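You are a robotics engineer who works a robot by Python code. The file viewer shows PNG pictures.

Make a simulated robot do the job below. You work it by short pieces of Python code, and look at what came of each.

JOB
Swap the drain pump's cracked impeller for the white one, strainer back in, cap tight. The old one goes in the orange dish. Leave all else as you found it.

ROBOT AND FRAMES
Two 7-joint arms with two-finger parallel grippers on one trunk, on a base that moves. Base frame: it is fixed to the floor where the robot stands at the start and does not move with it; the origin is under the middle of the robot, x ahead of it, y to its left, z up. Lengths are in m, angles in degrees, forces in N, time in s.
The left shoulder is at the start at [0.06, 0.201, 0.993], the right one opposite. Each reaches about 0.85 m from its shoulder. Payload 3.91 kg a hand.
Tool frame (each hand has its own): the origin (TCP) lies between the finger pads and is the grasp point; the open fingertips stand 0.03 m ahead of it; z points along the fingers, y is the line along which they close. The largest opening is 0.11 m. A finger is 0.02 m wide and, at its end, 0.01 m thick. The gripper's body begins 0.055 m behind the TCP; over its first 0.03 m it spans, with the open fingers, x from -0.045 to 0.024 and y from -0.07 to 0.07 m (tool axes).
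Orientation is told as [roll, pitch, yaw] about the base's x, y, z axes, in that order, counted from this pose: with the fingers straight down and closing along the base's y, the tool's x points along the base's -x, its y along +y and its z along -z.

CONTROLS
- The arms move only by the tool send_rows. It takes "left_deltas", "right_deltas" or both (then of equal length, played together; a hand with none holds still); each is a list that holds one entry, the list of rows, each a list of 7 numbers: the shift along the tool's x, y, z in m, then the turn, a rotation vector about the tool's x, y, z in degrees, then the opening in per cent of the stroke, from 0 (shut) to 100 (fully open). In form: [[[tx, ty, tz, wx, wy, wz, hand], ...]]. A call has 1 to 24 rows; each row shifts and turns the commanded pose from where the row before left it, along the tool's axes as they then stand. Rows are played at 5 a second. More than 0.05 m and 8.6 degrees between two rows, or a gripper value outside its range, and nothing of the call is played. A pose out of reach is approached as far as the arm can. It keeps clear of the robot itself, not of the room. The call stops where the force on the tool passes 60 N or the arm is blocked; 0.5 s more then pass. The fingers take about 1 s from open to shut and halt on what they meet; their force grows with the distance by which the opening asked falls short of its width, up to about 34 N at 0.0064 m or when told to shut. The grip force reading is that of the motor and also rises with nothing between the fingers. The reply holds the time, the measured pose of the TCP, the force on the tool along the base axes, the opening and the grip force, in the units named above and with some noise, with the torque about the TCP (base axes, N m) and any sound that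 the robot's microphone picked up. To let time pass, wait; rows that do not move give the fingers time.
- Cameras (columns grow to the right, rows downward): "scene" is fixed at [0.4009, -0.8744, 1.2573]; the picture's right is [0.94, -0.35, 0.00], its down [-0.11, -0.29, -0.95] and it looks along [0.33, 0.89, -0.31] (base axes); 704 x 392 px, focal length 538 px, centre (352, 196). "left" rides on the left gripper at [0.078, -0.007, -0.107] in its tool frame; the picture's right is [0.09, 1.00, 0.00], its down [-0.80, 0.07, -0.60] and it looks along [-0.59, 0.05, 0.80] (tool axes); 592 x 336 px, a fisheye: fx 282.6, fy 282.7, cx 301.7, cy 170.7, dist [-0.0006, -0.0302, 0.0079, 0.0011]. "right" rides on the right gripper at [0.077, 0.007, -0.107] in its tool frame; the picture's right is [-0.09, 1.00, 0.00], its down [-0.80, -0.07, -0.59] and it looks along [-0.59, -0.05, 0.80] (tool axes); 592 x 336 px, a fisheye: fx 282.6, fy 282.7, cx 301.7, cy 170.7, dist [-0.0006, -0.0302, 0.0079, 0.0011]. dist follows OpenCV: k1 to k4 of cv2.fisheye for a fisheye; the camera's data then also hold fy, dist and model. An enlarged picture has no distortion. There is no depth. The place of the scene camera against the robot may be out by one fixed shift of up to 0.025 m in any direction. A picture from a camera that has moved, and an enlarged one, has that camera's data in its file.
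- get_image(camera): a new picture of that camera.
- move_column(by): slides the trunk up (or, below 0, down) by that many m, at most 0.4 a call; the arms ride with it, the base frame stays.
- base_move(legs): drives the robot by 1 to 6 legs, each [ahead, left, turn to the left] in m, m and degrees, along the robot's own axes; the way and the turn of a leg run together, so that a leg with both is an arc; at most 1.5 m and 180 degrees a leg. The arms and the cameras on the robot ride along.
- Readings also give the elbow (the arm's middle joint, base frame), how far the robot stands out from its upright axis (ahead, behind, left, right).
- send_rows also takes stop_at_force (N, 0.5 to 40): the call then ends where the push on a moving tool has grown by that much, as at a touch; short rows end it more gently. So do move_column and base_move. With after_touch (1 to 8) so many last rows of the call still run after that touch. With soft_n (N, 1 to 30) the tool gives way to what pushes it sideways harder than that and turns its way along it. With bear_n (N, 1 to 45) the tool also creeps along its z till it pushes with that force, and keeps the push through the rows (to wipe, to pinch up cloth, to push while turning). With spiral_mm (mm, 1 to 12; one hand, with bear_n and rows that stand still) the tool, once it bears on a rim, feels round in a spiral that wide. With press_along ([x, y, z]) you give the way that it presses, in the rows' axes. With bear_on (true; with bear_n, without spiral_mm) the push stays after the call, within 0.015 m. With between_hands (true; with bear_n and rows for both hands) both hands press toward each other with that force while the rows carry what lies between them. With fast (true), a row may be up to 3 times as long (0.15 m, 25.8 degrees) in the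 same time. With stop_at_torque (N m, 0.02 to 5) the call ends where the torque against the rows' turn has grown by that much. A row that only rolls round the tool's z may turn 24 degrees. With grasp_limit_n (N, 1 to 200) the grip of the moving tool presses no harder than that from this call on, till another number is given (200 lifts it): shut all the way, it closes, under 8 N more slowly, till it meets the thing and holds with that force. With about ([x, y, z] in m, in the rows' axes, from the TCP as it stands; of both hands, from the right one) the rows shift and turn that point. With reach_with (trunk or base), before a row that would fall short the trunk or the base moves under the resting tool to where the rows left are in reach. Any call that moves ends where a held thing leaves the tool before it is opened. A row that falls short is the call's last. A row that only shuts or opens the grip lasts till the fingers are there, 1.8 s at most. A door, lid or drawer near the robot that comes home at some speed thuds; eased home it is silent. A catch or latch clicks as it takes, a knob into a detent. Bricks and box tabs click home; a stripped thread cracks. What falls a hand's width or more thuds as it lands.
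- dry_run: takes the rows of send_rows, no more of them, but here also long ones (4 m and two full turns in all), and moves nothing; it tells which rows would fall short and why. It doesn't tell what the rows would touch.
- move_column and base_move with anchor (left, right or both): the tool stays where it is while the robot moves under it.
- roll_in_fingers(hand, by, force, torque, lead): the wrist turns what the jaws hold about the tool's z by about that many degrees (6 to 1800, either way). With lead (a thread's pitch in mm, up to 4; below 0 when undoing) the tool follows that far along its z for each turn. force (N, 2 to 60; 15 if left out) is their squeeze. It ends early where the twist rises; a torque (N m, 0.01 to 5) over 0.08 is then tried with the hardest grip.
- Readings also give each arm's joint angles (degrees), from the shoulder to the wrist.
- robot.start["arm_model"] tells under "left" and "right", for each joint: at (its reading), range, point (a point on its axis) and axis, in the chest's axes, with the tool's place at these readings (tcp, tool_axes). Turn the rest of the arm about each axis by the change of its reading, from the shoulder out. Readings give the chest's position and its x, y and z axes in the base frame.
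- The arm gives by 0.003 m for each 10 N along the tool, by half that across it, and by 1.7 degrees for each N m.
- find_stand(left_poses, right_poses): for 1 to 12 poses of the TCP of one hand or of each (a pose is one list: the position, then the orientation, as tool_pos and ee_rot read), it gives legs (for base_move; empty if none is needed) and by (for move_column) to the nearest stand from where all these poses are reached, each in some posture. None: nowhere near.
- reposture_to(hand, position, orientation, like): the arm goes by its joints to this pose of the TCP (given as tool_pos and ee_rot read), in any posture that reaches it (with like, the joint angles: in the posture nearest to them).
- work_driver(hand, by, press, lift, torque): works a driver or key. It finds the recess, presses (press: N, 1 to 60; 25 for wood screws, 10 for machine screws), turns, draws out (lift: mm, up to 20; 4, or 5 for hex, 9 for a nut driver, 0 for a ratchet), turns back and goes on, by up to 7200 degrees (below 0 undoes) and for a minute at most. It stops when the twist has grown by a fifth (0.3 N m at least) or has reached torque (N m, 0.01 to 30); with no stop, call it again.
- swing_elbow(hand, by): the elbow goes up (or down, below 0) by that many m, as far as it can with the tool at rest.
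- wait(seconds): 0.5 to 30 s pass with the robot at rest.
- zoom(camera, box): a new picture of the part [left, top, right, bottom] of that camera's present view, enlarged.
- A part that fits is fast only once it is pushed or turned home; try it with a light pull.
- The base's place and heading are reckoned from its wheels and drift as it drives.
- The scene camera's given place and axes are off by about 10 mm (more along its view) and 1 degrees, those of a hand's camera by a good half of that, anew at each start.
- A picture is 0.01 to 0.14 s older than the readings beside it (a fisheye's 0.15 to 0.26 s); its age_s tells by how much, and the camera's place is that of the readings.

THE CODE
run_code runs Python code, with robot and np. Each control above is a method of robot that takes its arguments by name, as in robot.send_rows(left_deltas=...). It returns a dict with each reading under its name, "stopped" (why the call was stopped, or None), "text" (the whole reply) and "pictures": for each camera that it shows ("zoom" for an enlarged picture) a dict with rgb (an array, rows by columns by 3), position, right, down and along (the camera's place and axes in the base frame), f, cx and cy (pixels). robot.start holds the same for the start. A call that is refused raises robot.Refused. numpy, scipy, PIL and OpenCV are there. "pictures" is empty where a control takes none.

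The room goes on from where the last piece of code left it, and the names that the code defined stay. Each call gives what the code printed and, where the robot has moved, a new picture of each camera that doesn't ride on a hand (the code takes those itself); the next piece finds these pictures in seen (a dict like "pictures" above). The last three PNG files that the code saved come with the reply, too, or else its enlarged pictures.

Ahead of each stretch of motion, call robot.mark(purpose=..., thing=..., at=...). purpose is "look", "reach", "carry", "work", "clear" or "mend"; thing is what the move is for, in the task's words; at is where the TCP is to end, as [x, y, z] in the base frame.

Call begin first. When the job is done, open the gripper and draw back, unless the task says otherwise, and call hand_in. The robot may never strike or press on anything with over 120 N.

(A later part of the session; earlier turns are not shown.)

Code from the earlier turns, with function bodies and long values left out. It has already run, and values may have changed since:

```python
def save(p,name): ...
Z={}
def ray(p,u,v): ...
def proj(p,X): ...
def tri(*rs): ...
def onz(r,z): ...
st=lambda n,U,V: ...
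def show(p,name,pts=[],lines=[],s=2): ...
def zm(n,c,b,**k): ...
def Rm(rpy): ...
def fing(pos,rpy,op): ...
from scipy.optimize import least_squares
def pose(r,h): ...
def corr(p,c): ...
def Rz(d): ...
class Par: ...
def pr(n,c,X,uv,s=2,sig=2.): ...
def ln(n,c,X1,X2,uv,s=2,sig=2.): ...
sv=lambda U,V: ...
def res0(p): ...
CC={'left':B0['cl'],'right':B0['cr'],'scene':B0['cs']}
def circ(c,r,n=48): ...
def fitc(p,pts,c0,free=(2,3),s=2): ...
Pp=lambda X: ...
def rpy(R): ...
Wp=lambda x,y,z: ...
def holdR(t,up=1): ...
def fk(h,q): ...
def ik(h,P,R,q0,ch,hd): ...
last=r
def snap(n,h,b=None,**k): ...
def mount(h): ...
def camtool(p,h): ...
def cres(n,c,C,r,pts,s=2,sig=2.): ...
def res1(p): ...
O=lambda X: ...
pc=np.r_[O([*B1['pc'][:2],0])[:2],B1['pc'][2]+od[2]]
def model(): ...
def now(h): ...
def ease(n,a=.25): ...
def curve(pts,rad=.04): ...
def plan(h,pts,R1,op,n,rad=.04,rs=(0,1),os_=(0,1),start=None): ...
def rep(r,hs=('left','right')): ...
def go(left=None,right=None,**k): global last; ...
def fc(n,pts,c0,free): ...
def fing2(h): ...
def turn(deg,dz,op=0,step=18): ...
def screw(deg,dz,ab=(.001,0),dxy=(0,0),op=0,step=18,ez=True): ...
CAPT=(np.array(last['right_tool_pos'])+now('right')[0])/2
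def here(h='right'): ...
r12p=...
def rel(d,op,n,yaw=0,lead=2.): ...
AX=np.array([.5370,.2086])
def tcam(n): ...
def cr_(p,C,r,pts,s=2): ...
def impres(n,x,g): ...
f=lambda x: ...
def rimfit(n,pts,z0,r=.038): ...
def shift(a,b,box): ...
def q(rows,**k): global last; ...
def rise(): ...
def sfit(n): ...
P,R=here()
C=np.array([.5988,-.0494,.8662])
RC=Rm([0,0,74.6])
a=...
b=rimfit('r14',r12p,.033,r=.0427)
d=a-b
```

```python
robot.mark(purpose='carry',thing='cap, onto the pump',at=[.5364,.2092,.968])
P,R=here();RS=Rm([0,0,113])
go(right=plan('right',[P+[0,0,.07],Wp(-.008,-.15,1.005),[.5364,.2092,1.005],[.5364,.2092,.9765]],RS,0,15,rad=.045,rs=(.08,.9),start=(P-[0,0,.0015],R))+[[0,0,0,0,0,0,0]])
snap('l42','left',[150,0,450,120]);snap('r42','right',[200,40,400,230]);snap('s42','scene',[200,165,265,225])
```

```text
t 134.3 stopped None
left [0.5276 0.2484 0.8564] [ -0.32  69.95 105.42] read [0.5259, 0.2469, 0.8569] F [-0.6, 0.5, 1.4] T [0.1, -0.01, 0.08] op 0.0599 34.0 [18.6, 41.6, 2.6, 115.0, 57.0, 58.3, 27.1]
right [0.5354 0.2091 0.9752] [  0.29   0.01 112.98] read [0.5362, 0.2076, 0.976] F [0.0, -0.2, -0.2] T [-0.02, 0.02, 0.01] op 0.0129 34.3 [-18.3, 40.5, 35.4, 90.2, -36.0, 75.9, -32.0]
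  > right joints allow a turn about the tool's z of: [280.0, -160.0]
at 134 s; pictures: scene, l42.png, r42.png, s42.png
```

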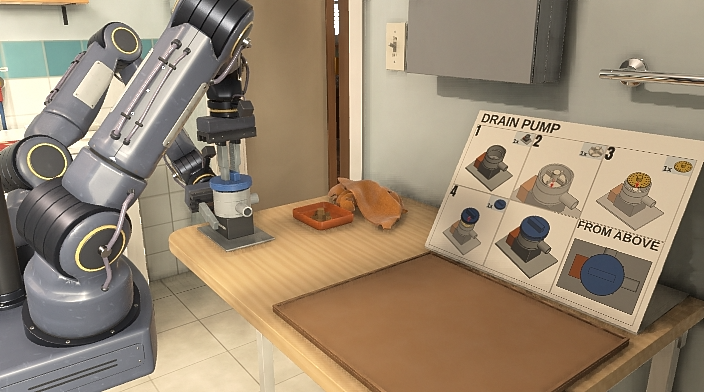

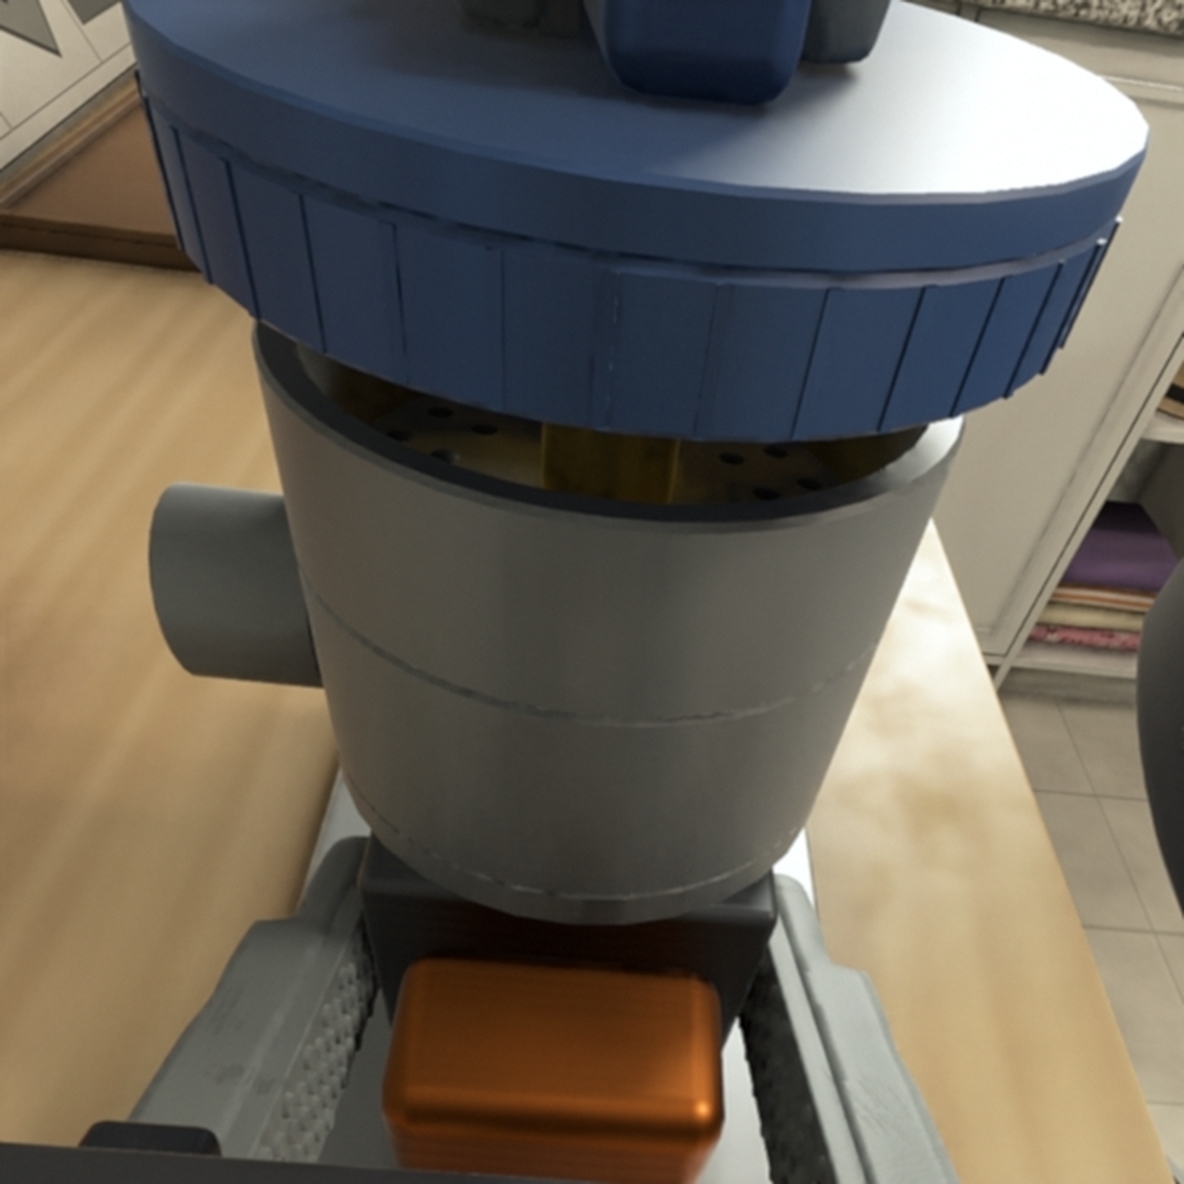

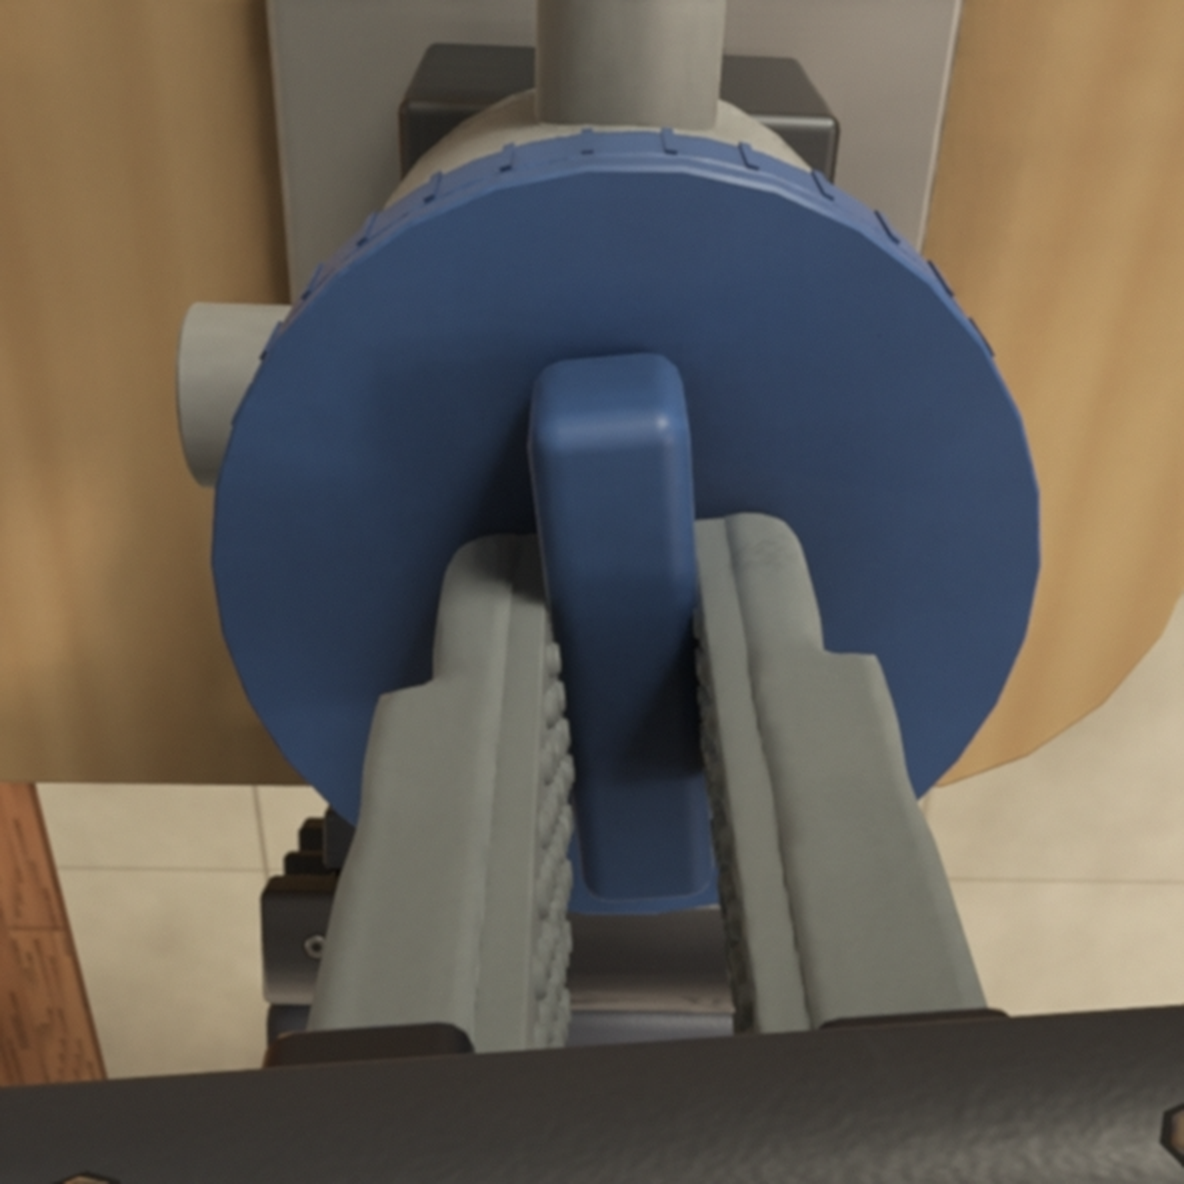

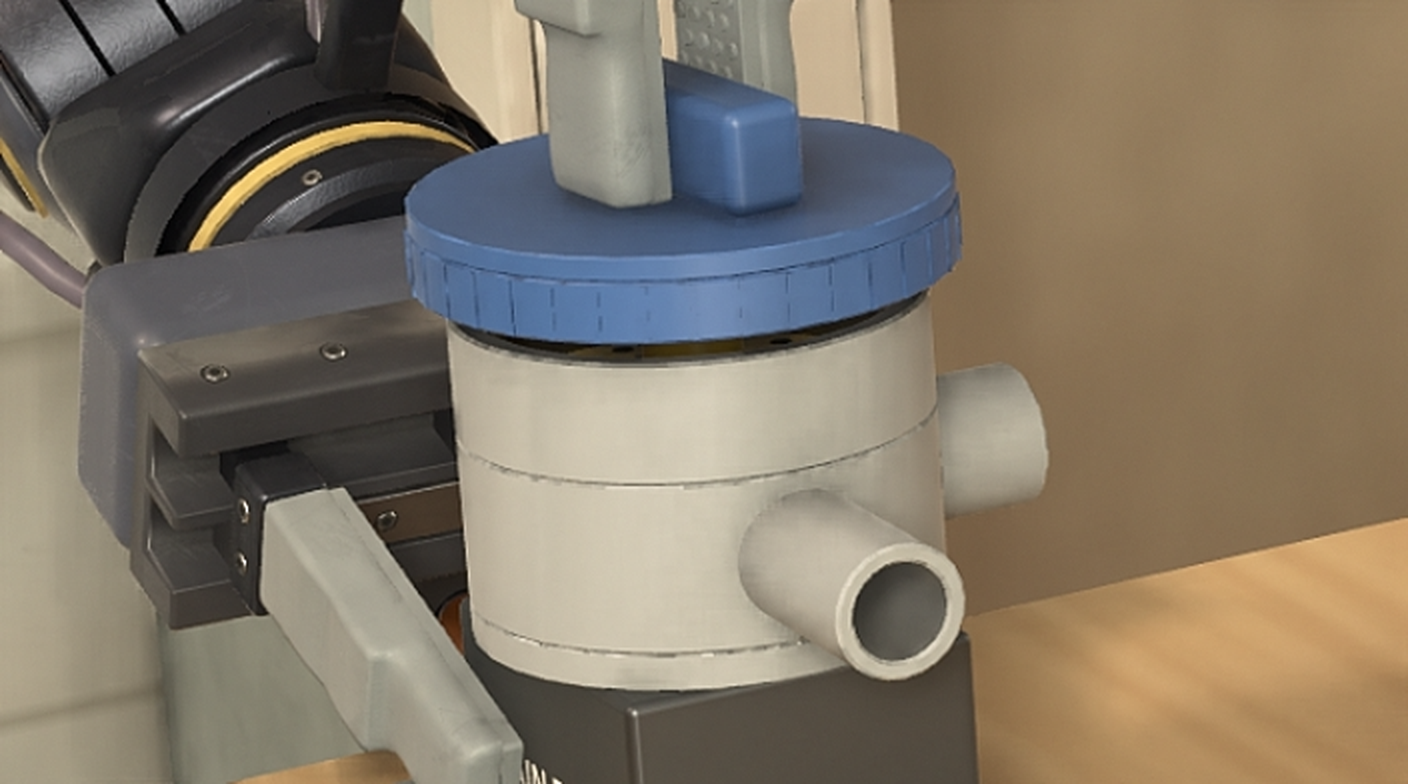

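```python
pL=corr(Z['l4'],CC['left'])
def capL(pts):
    o=least_squares(lambda x:cr_(pL,x,.0427,pts),[*AX,.935],x_scale=.001);print(Pp(o.x),np.sqrt(np.mean(o.fun**2)).round(1));return o.x
c4=capL([(187,280),(230,215),(320,176),(420,162),(860,227),(970,290),(1033,375),(1000,440),(880,490),(720,504),(560,489),(400,449),(260,385),(205,332)])
c11=capL([(167,205),(205,150),(290,113),(940,195),(1020,250),(1062,315),(1020,372),(900,414),(760,425),(560,410),(400,368),(260,310),(190,255)])
c42=capL([(150,33),(220,72),(330,113),(460,150),(600,176),(760,193),(900,196),(1020,187),(1110,165),(1148,130),(1115,85),(1030,42),(930,8)])
print(Pp(c42)-Pp(c11))
c=fc('s42',[(446,312),(932,288),(880,333),(780,356),(660,363),(540,355),(470,337)],[.5396,.2095,.9262,.038],(0,2))
s_=fc('s42',[(405,205),(440,170),(520,138),(820,118),(900,131),(952,165),(930,203),(830,236),(700,252),(560,253),(450,236)],[.539,.2095,.945,.0427],(0,2,3));print(s_-c)
```

```text
[-0.0033 -0.      0.931 ] 0.9
[-0.0032 -0.0003  0.9364] 1.7
[-0.0181  0.1506  0.9638] 61.5
[-0.0149  0.1509  0.0274]
s42 [0.5398 0.2095 0.9263 0.038 ] pump [ 0.0005 -0.0002  0.9263] tool  rms 3.1
s42 [0.5395 0.2095 0.9452 0.0427] pump [ 0.0003 -0.0001  0.9452] tool  rms 2.2
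[-0.0003  0.      0.0188  0.0047]
at 134 s; pictures: none, as the robot has not moved
```

```python
def capL(pts,z=.935):
    o=least_squares(lambda x:cr_(pL,x,.0427,pts),[c11[0],c11[1],z],x_scale=.001);print(Pp(o.x),np.sqrt(np.mean(o.fun**2)).round(1));return o.x
c42=capL([(150,33),(220,72),(330,113),(460,150),(600,176),(760,193),(900,196),(1020,187),(1110,165),(1148,130),(1115,85),(1030,42),(930,8)],.948)
print(Pp(c42)-Pp(c11))
```

```text
[-0.0031  0.0007  0.9492] 4.5
[0.0001 0.001  0.0128]
at 134 s; pictures: none, as the robot has not moved
```

```python
P,R=here();d=R.T@(Rz(pc[2])@[0,-.0007,0])
go(right=[[float(d[0]),float(d[1]),.002,0,0,0,0],[0,0,.002,0,0,0,0]]+[[0,0,.0012,0,0,0,0]]*12,stop_at_force=4)
snap('l43','left',[150,0,450,120]);snap('s43','scene',[200,165,265,225])
```

```text
t 135.9 stopped stopped in row 5 (right hand): the force on the tool changed by as much as was asked; the commanded pose now lies on the row's line, as far along as the tool got
left [0.5276 0.2484 0.8564] [ -0.32  69.95 105.42] read [0.5259, 0.2469, 0.8569] F [-1.0, 1.4, 0.1] T [0.08, -0.03, 0.03] op 0.0599 34.2 [18.6, 41.6, 2.6, 115.0, 57.0, 58.3, 27.1]
right [0.5365 0.2077 0.9726] [  0.18   0.07 113.01] read [0.538, 0.2075, 0.9718] F [0.6, -0.4, -0.6] T [0.02, 0.01, -0.01] op 0.0129 33.9 [-18.1, 40.7, 35.1, 90.6, -36.3, 75.2, -32.1]
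  > right joints allow a turn about the tool's z of: [280.0, -160.0]
  > stopped in row 5 (right hand): the force on the tool changed by as much as was asked; the commanded pose now lies on the row's line, as far along as the tool got
at 136 s; pictures: scene, l43.png, s43.png
```

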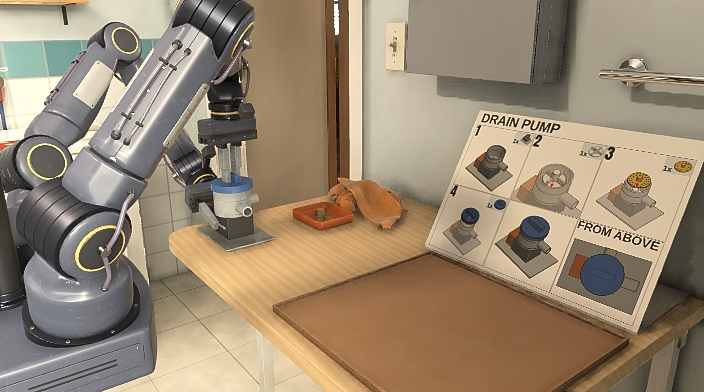

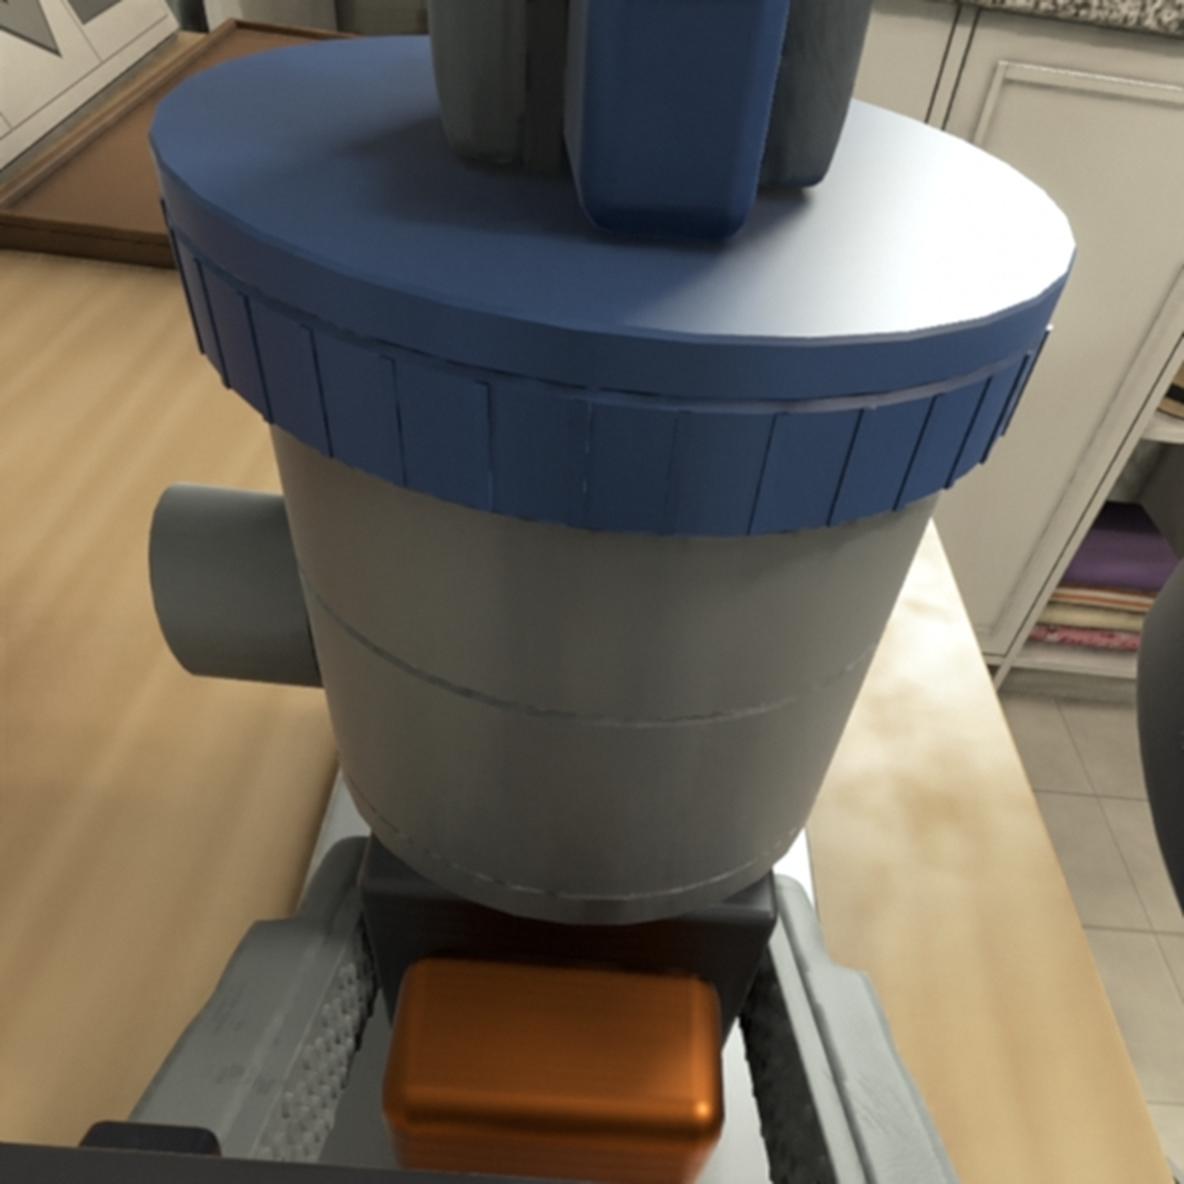

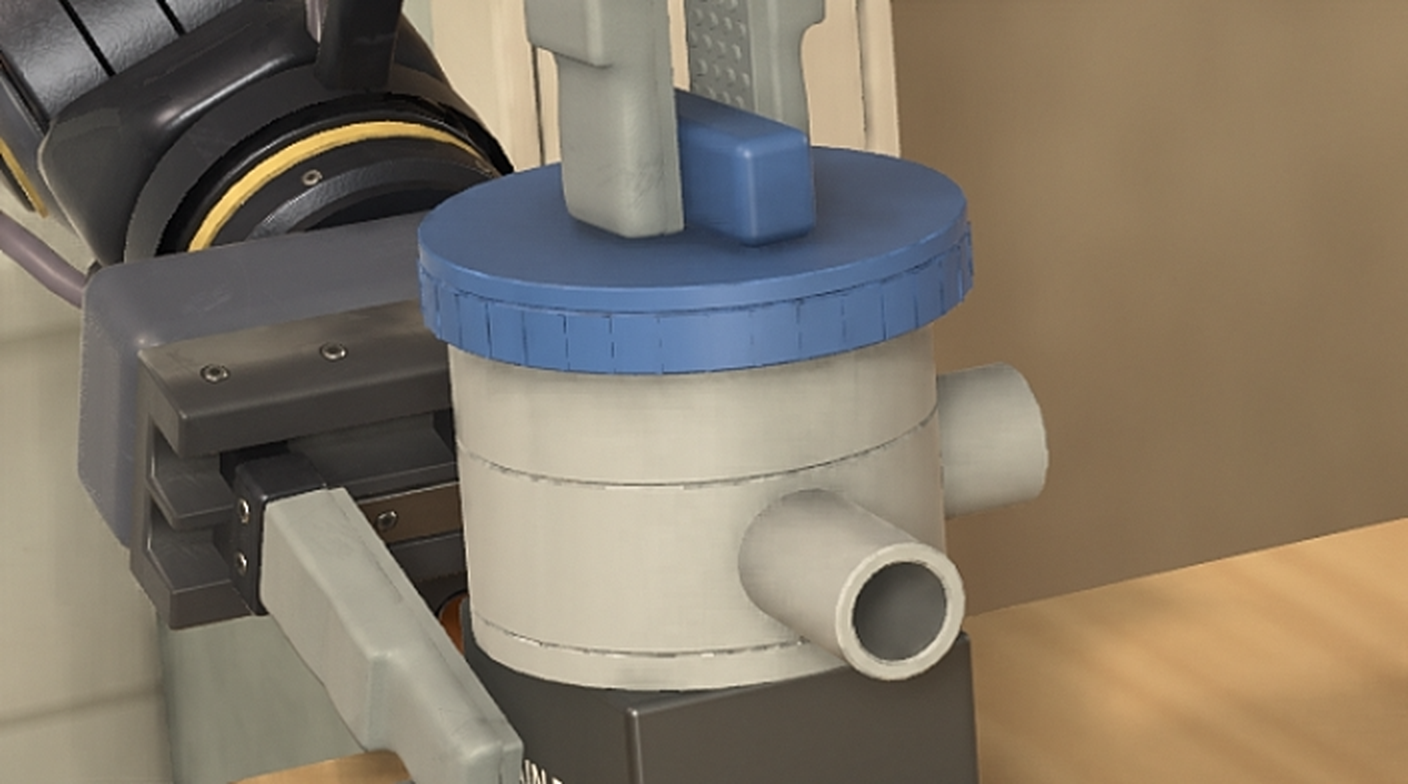

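```python
c43=capL([(149,135),(200,68),(290,43),(400,36),(880,109),(980,153),(1060,210),(1074,255),(1040,295),(930,328),(760,339),(580,329),(400,286),(260,233),(180,185)],.943)
c12=capL([(156,170),(200,108),(300,73),(410,62),(900,145),(1000,192),(1065,250),(1078,295),(1040,340),(920,377),(760,388),(580,376),(400,332),(260,275),(180,220)],.94)
print(Pp(c43)-Pp(c11),Pp(c12)-Pp(c11))
s_=fc('s43',[(418,237),(453,200),(533,168),(833,147),(913,160),(966,197),(943,235),(843,267),(713,285),(573,286),(463,268)],[.539,.2095,.941,.0427],(0,2,3));print(s_-c)
```

```text
[-0.0024 -0.0018  0.941 ] 2.4
[-0.0032  0.0006  0.9391] 2.6
[ 0.0008 -0.0015  0.0046] [0.     0.0009 0.0027]
s43 [0.5412 0.2095 0.9399 0.0429] pump [ 0.0019 -0.0006  0.9399] tool  rms 2.0
[0.0014 0.     0.0135 0.0049]
at 136 s; pictures: none, as the robot has not moved
```

```python
P,R=here();d=R.T@(Rz(pc[2])@[-.0008,.0015,0])
go(right=[[float(d[0]),float(d[1]),0,0,0,0,0],[0,0,.0004,0,0,0,0]]+[[0,0,.001,0,0,0,0]]*11,stop_at_force=4)
snap('l44','left',[150,0,450,120]);snap('s44','scene',[200,165,265,225])
```

```text
t 137.4 stopped stopped in row 5 (right hand): the force on the tool changed by as much as was asked; the commanded pose now lies on the row's line, as far along as the tool got
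left [0.5276 0.2484 0.8564] [ -0.32  69.95 105.41] read [0.5259, 0.2469, 0.8569] F [-0.8, 1.0, 0.6] T [0.09, 0.01, 0.04] op 0.0599 34.0 [18.6, 41.6, 2.6, 115.0, 57.0, 58.3, 27.1]
right [0.536  0.2085 0.9707] [  0.19   0.1  112.96] read [0.5352, 0.2096, 0.9727] F [0.1, -0.3, -0.2] T [-0.02, -0.02, 0.0] op 0.0129 34.3 [-18.4, 40.8, 35.1, 90.5, -36.2, 75.3, -31.9]
  > right joints allow a turn about the tool's z of: [280.0, -160.0]
  > stopped in row 5 (right hand): the force on the tool changed by as much as was asked; the commanded pose now lies on the row's line, as far along as the tool got
at 137 s; pictures: scene, l44.png, s44.png
```

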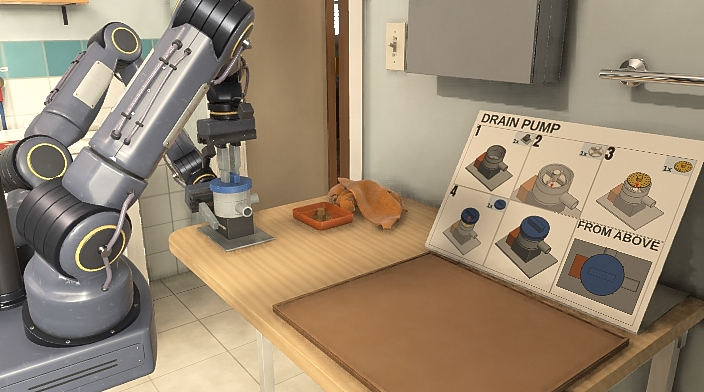

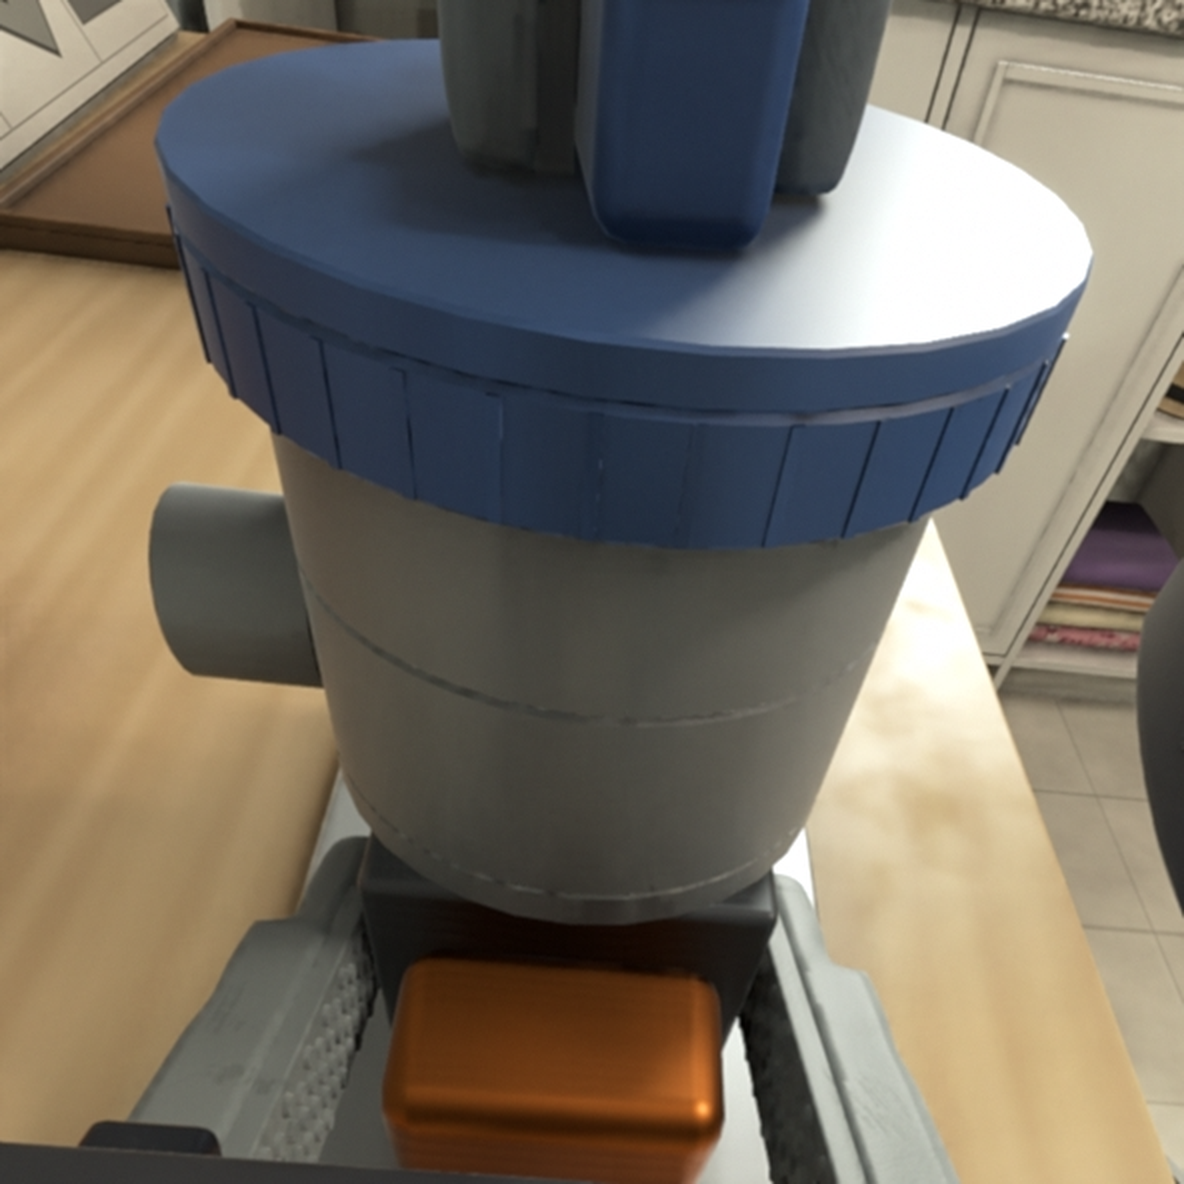

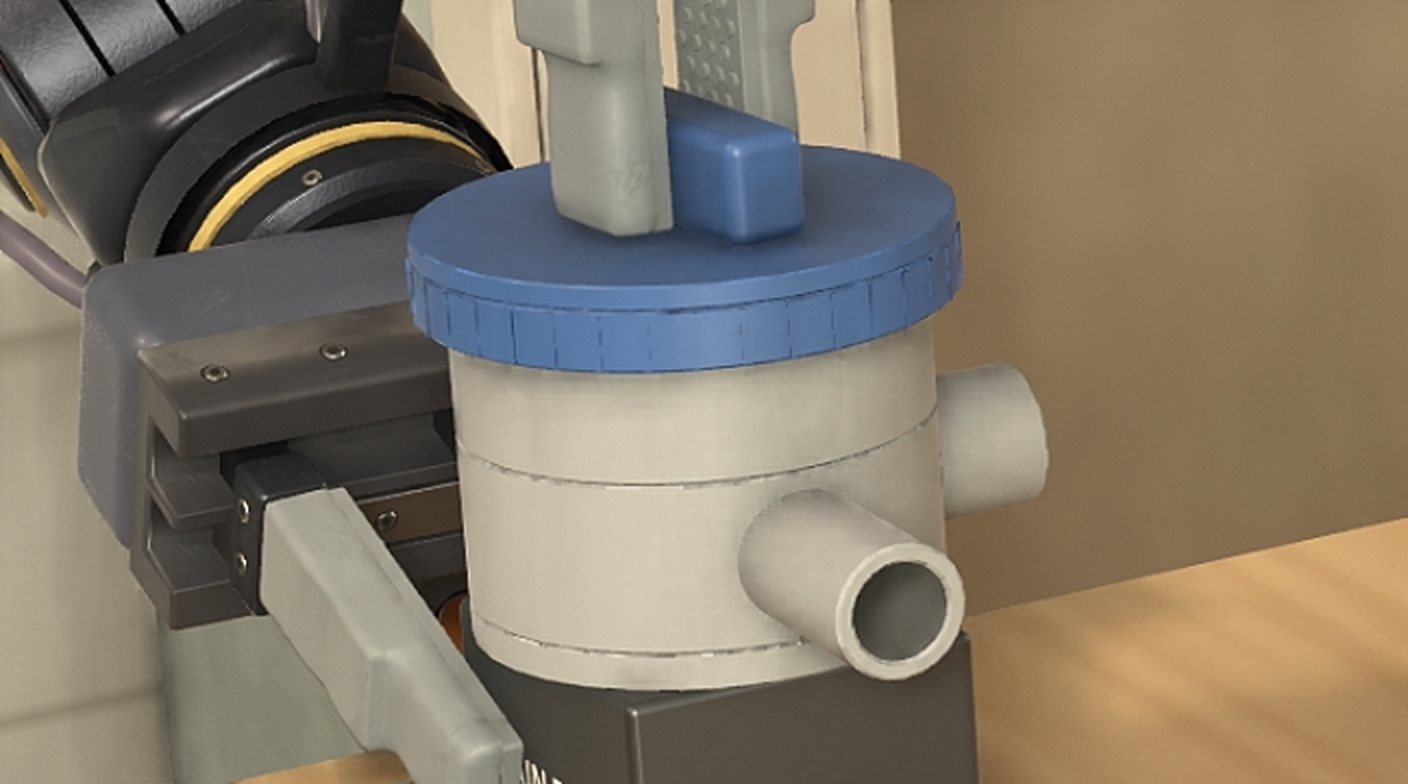

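```python
c44=capL([(155,140),(206,72),(296,48),(400,41),(880,109),(1000,162),(1078,219),(1091,262),(1058,303),(940,340),(770,350),(590,339),(410,295),(268,241),(188,192)],.943)
print(Pp(c44)-Pp(c11))
s_=fc('s44',[(407,235),(442,199),(522,167),(822,146),(902,159),(955,195),(932,233),(832,265),(702,283),(562,284),(452,266)],[.539,.2095,.941,.0427],(0,2,3));print(s_-c)
snap('r44','right',[200,40,400,230])
for n in('l4','l5','l6','l8','l9','l10','l11','l12','l43','l44'):
    im=Z[n]['rgb'].astype(float);b=im[...,2]-im[...,0];col=b[250:345,325:335].mean(1);print(n,2*(250+np.where(col>10)[0].max()))
```

```text
[-0.0035 -0.0002  0.9411] 2.4
[-0.0003  0.0001  0.0047]
s44 [0.5395 0.2095 0.9403 0.0428] pump [ 0.0003 -0.0001  0.9403] tool  rms 2.1
[-0.0003  0.      0.014   0.0048]
l4 658
l5 650
l6 634
l8 624
l9 616
l10 608
l11 602
l12 574
l43 534
l44 546
at 137 s; pictures: r44.png
```

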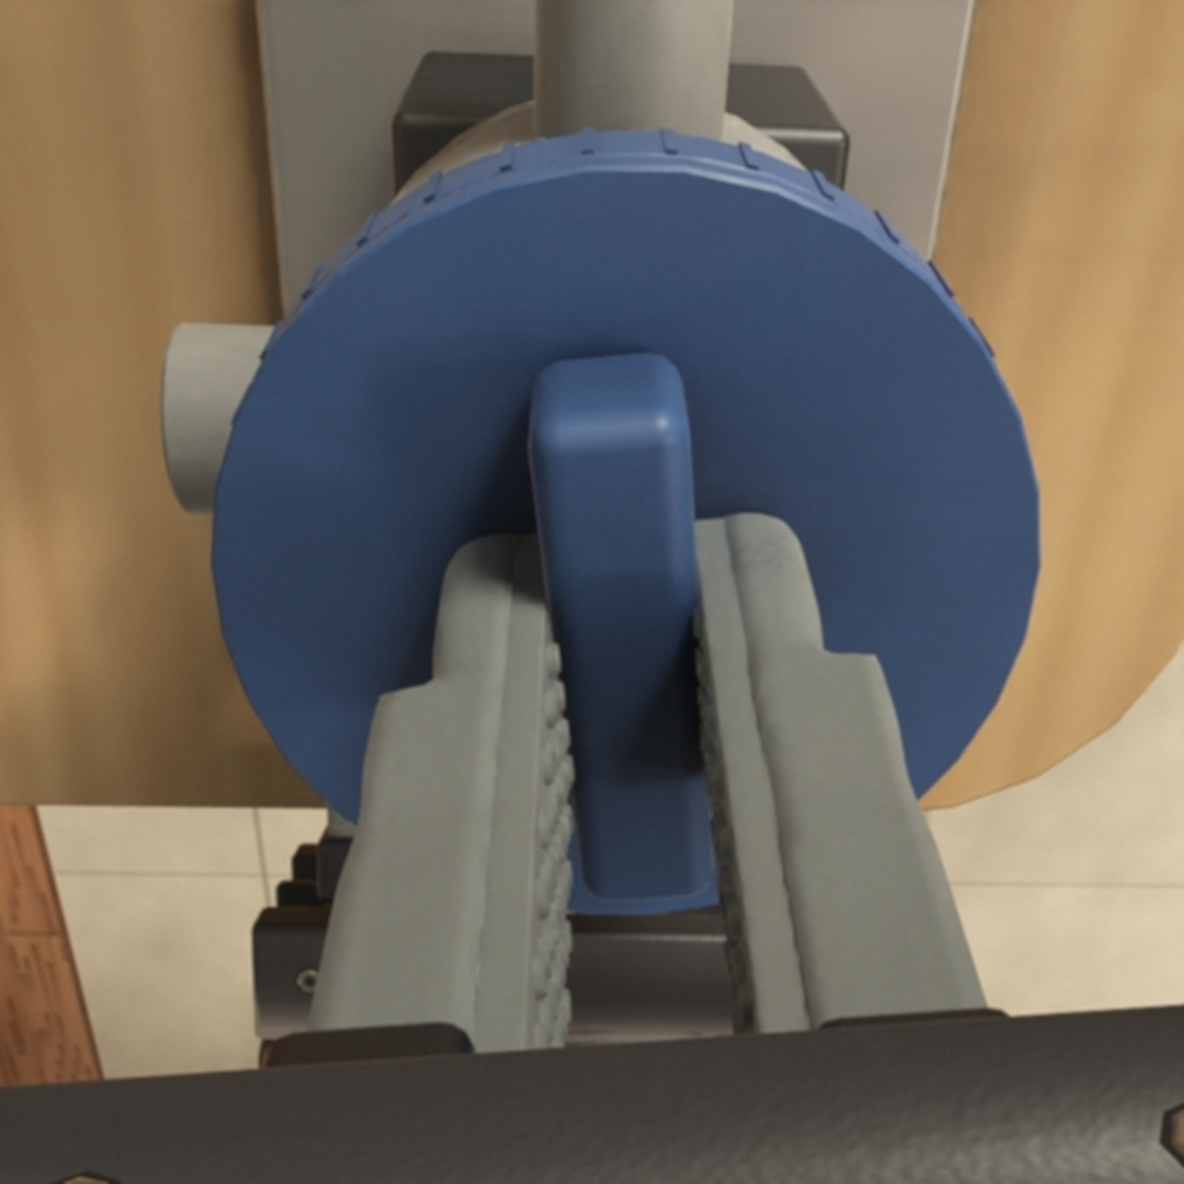

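```python
robot.mark(purpose='work',thing='cap: seat it on the neck',at=[.5364,.2092,.967])
go(right=[[0,0,0,0,0,0,0]]*3,bear_n=8,spiral_mm=2)
def skirt(n):
    im=Z[n]['rgb'].astype(float);b=im[...,2]-im[...,0];col=b[250:345,322:338].mean(1);i=np.where(col>10)[0].max()
    return round(2*(250+i+(col[i]-10)/(col[i]-col[i+1])),1)
snap('l45','left',[150,0,450,120]);snap('s45','scene',[200,165,265,225]);print(skirt('l4'),skirt('l11'),skirt('l45'))
```

```text
t 150.7 stopped stopped in row 3 (right hand): it sank and bears again, or is held from two sides; the commanded pose is now the measured one
left [0.526  0.247  0.8567] [ -0.12  70.04 105.57] read [0.526, 0.2467, 0.8568] F [-0.6, 0.6, 1.1] T [0.02, -0.02, 0.03] op 0.0599 33.9 [18.6, 41.6, 2.6, 115.0, 57.0, 58.4, 27.0]
right [0.5367 0.2102 0.9685] [ -0.09  -0.06 111.87] read [0.5367, 0.2087, 0.9676] F [1.9, 3.1, -1.8] T [0.04, 0.02, 0.02] op 0.0129 33.8 [-19.1, 40.6, 33.7, 91.1, -35.8, 74.0, -31.0]
  > right joints allow a turn about the tool's z of: [280.0, -160.0]
  > the right tool went since the first touch: [0.0001, 0.0, -0.0001]
  > stopped in row 3 (right hand): it sank and bears again, or is held from two sides; the commanded pose is now the measured one
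659.1 602.6 595.9
at 151 s; pictures: scene, l45.png, s45.png
```

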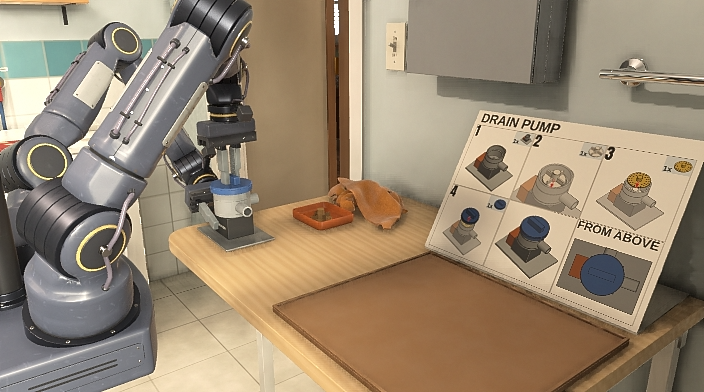

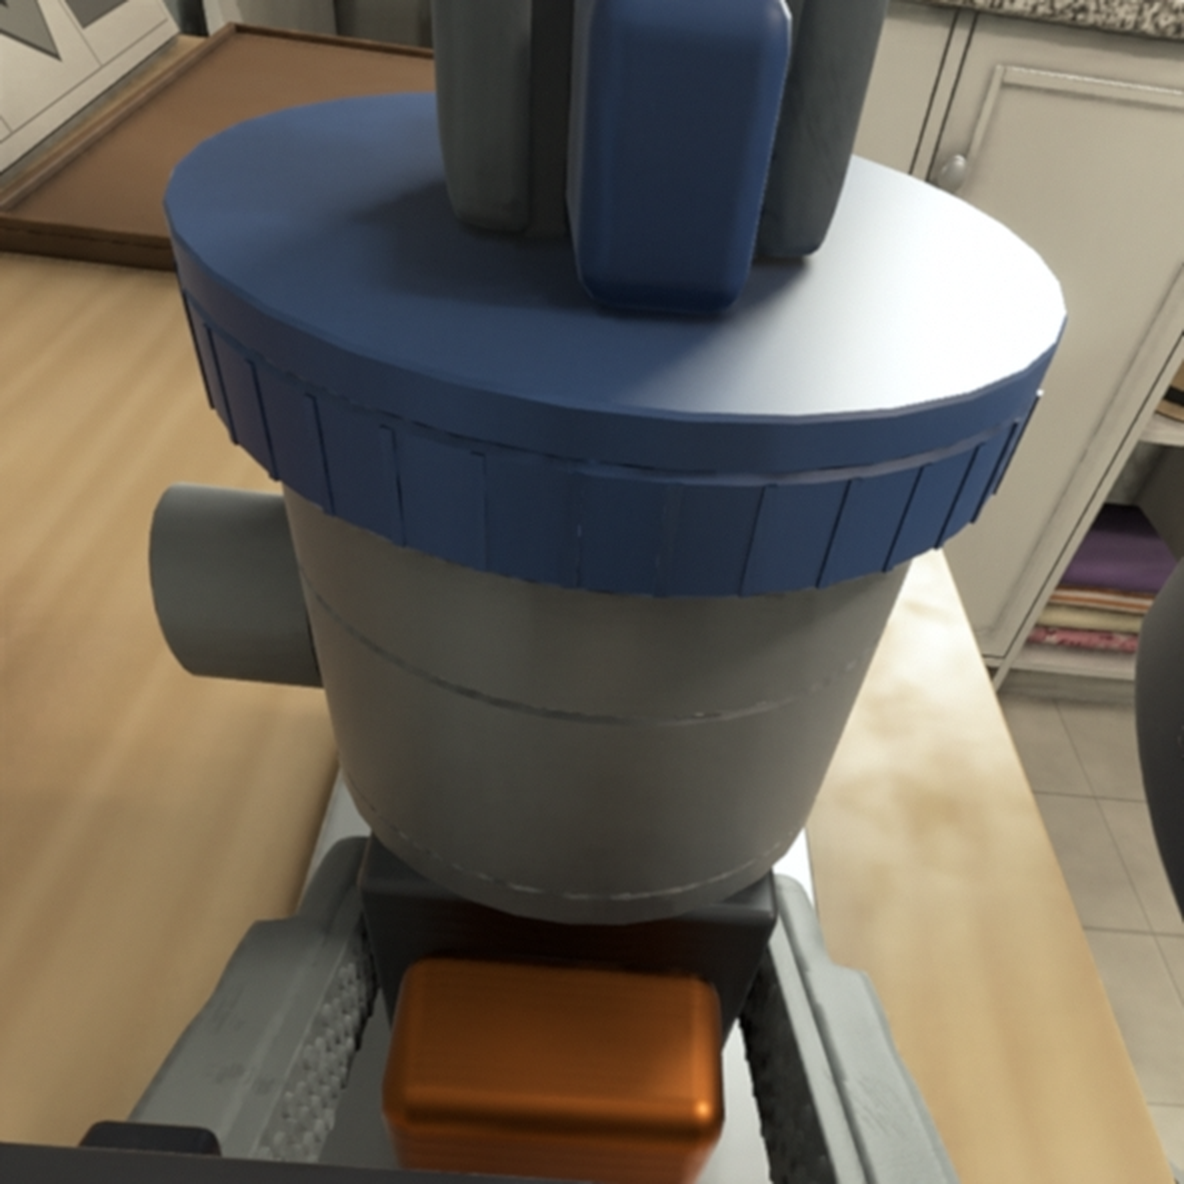

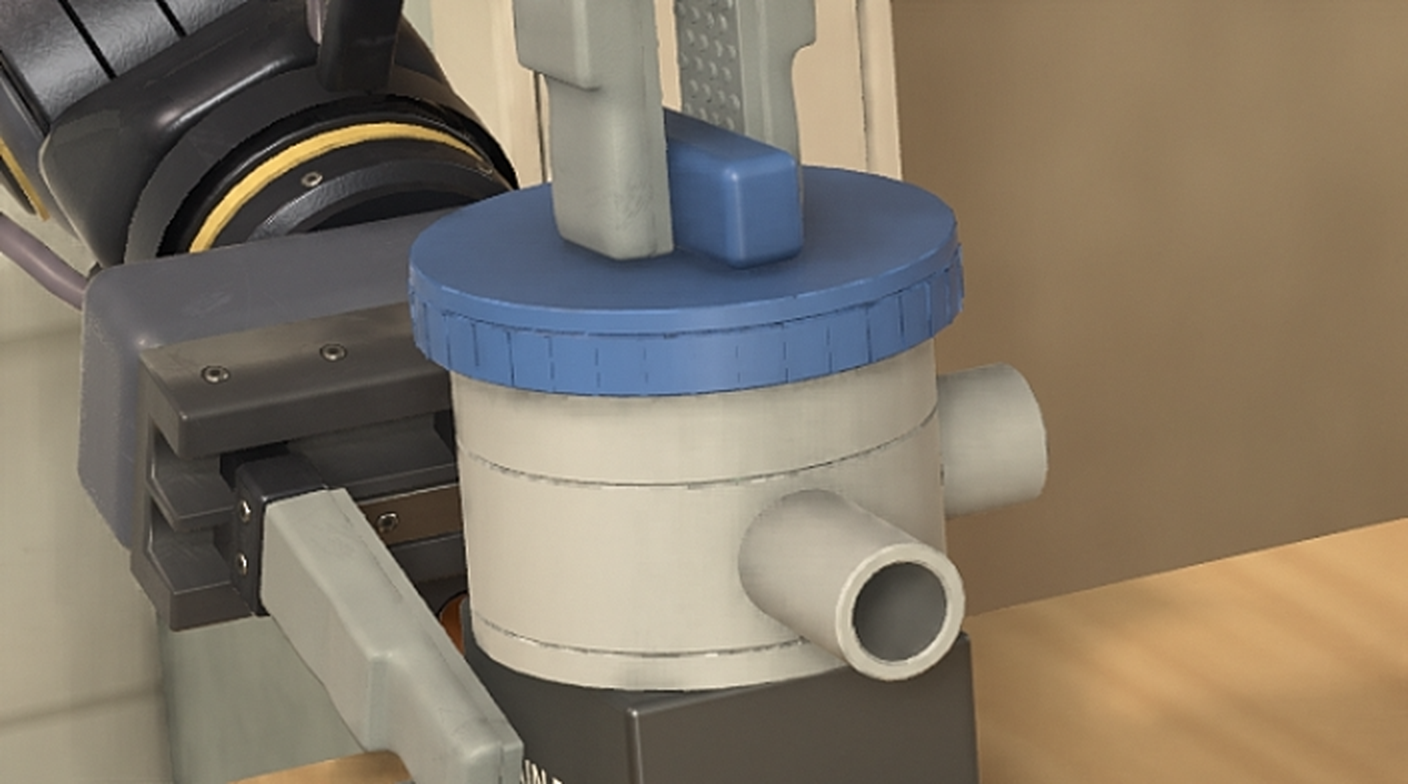

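```python
robot.mark(purpose='work',thing='cap: screw it on',at=[.5366,.2092,.962])
go(right=screw(240,.0035,ab=(0,0),dxy=(.0003,.0004)),stop_at_torque=.5)
snap('l46','left',[150,0,450,120]);print(skirt('l46'))
```

```text
t 154.7 stopped None
left [0.5261 0.247  0.8567] [ -0.09  70.03 105.56] read [0.5259, 0.2467, 0.8568] F [0.6, 3.4, -0.6] T [-0.02, -0.03, -0.07] op 0.0599 34.7 [18.6, 41.7, 2.6, 114.9, 57.0, 58.4, 27.1]
right [0.5359 0.2082 0.9654] [   0.12   -0.   -128.81] read [0.5366, 0.2085, 0.9662] F [1.9, -3.6, 3.6] T [-0.14, 0.08, 0.04] op 0.0129 34.3 [-68.5, 42.7, -40.3, 91.3, 10.3, 65.8, 173.0]
  > right joints allow a turn about the tool's z of: [40.0, -360.0]
618.9
at 155 s; pictures: scene, l46.png
```

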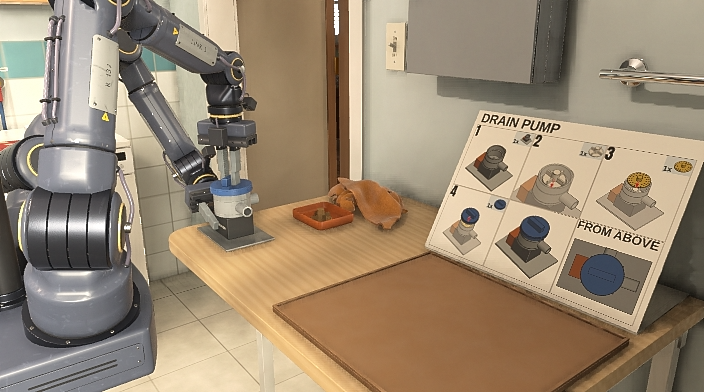

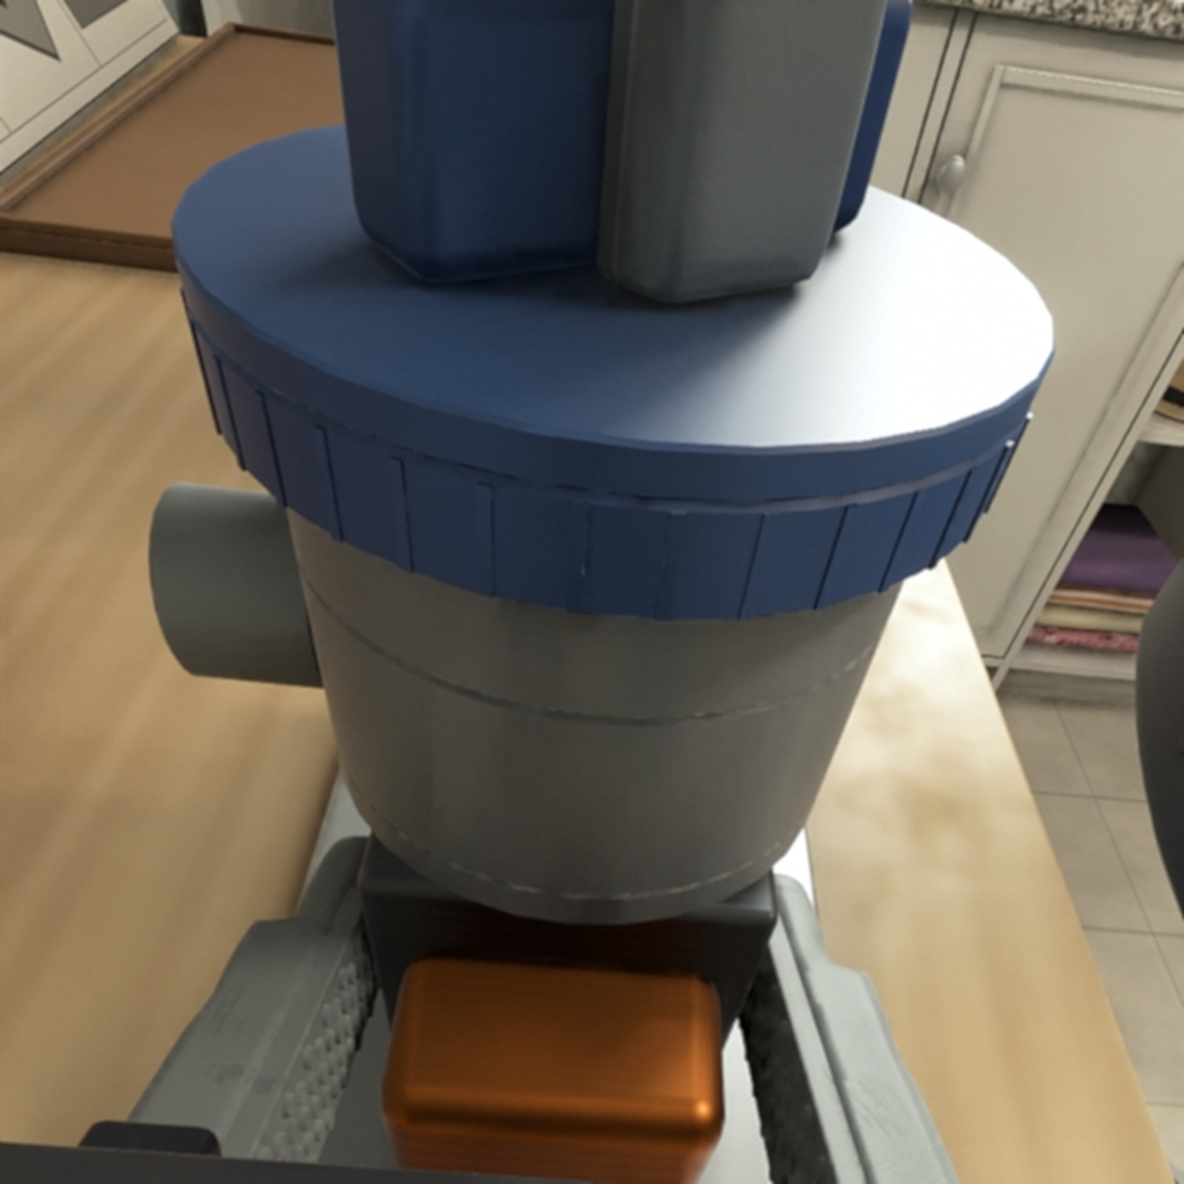

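```python
robot.mark(purpose='work',thing='cap: screw it on, second stroke',at=[.5366,.209,.964])
q([[0,0,-.0015,0,0,0,0],[0,0,0,0,0,0,62]]);print(last['right_opening'])
assert last['right_opening']>.062
go(right=screw(-360,-.001,ab=(0,0),dxy=(.0001,-.0002),op=62,step=22))
snap('r47','right',[200,60,400,230])
```

```text
0.0675
t 160.4 stopped None
left [0.526  0.247  0.8567] [ -0.08  70.02 105.59] read [0.5259, 0.2467, 0.8568] F [0.3, 3.3, -0.9] T [0.09, -0.03, 0.0] op 0.0599 34.0 [18.6, 41.6, 2.6, 114.9, 57.0, 58.4, 27.0]
right [0.5367 0.2101 0.9676] [  -0.08    0.26 -128.22] read [0.5376, 0.2092, 0.9687] F [-2.0, -1.3, 2.0] T [-0.1, -0.01, 0.0] op 0.0682 0.0 [-15.9, 41.9, 38.6, 91.2, -38.8, 75.4, -148.8]
  > right joints allow a turn about the tool's z of: [360.0, -30.0]
at 160 s; pictures: scene, r47.png
```

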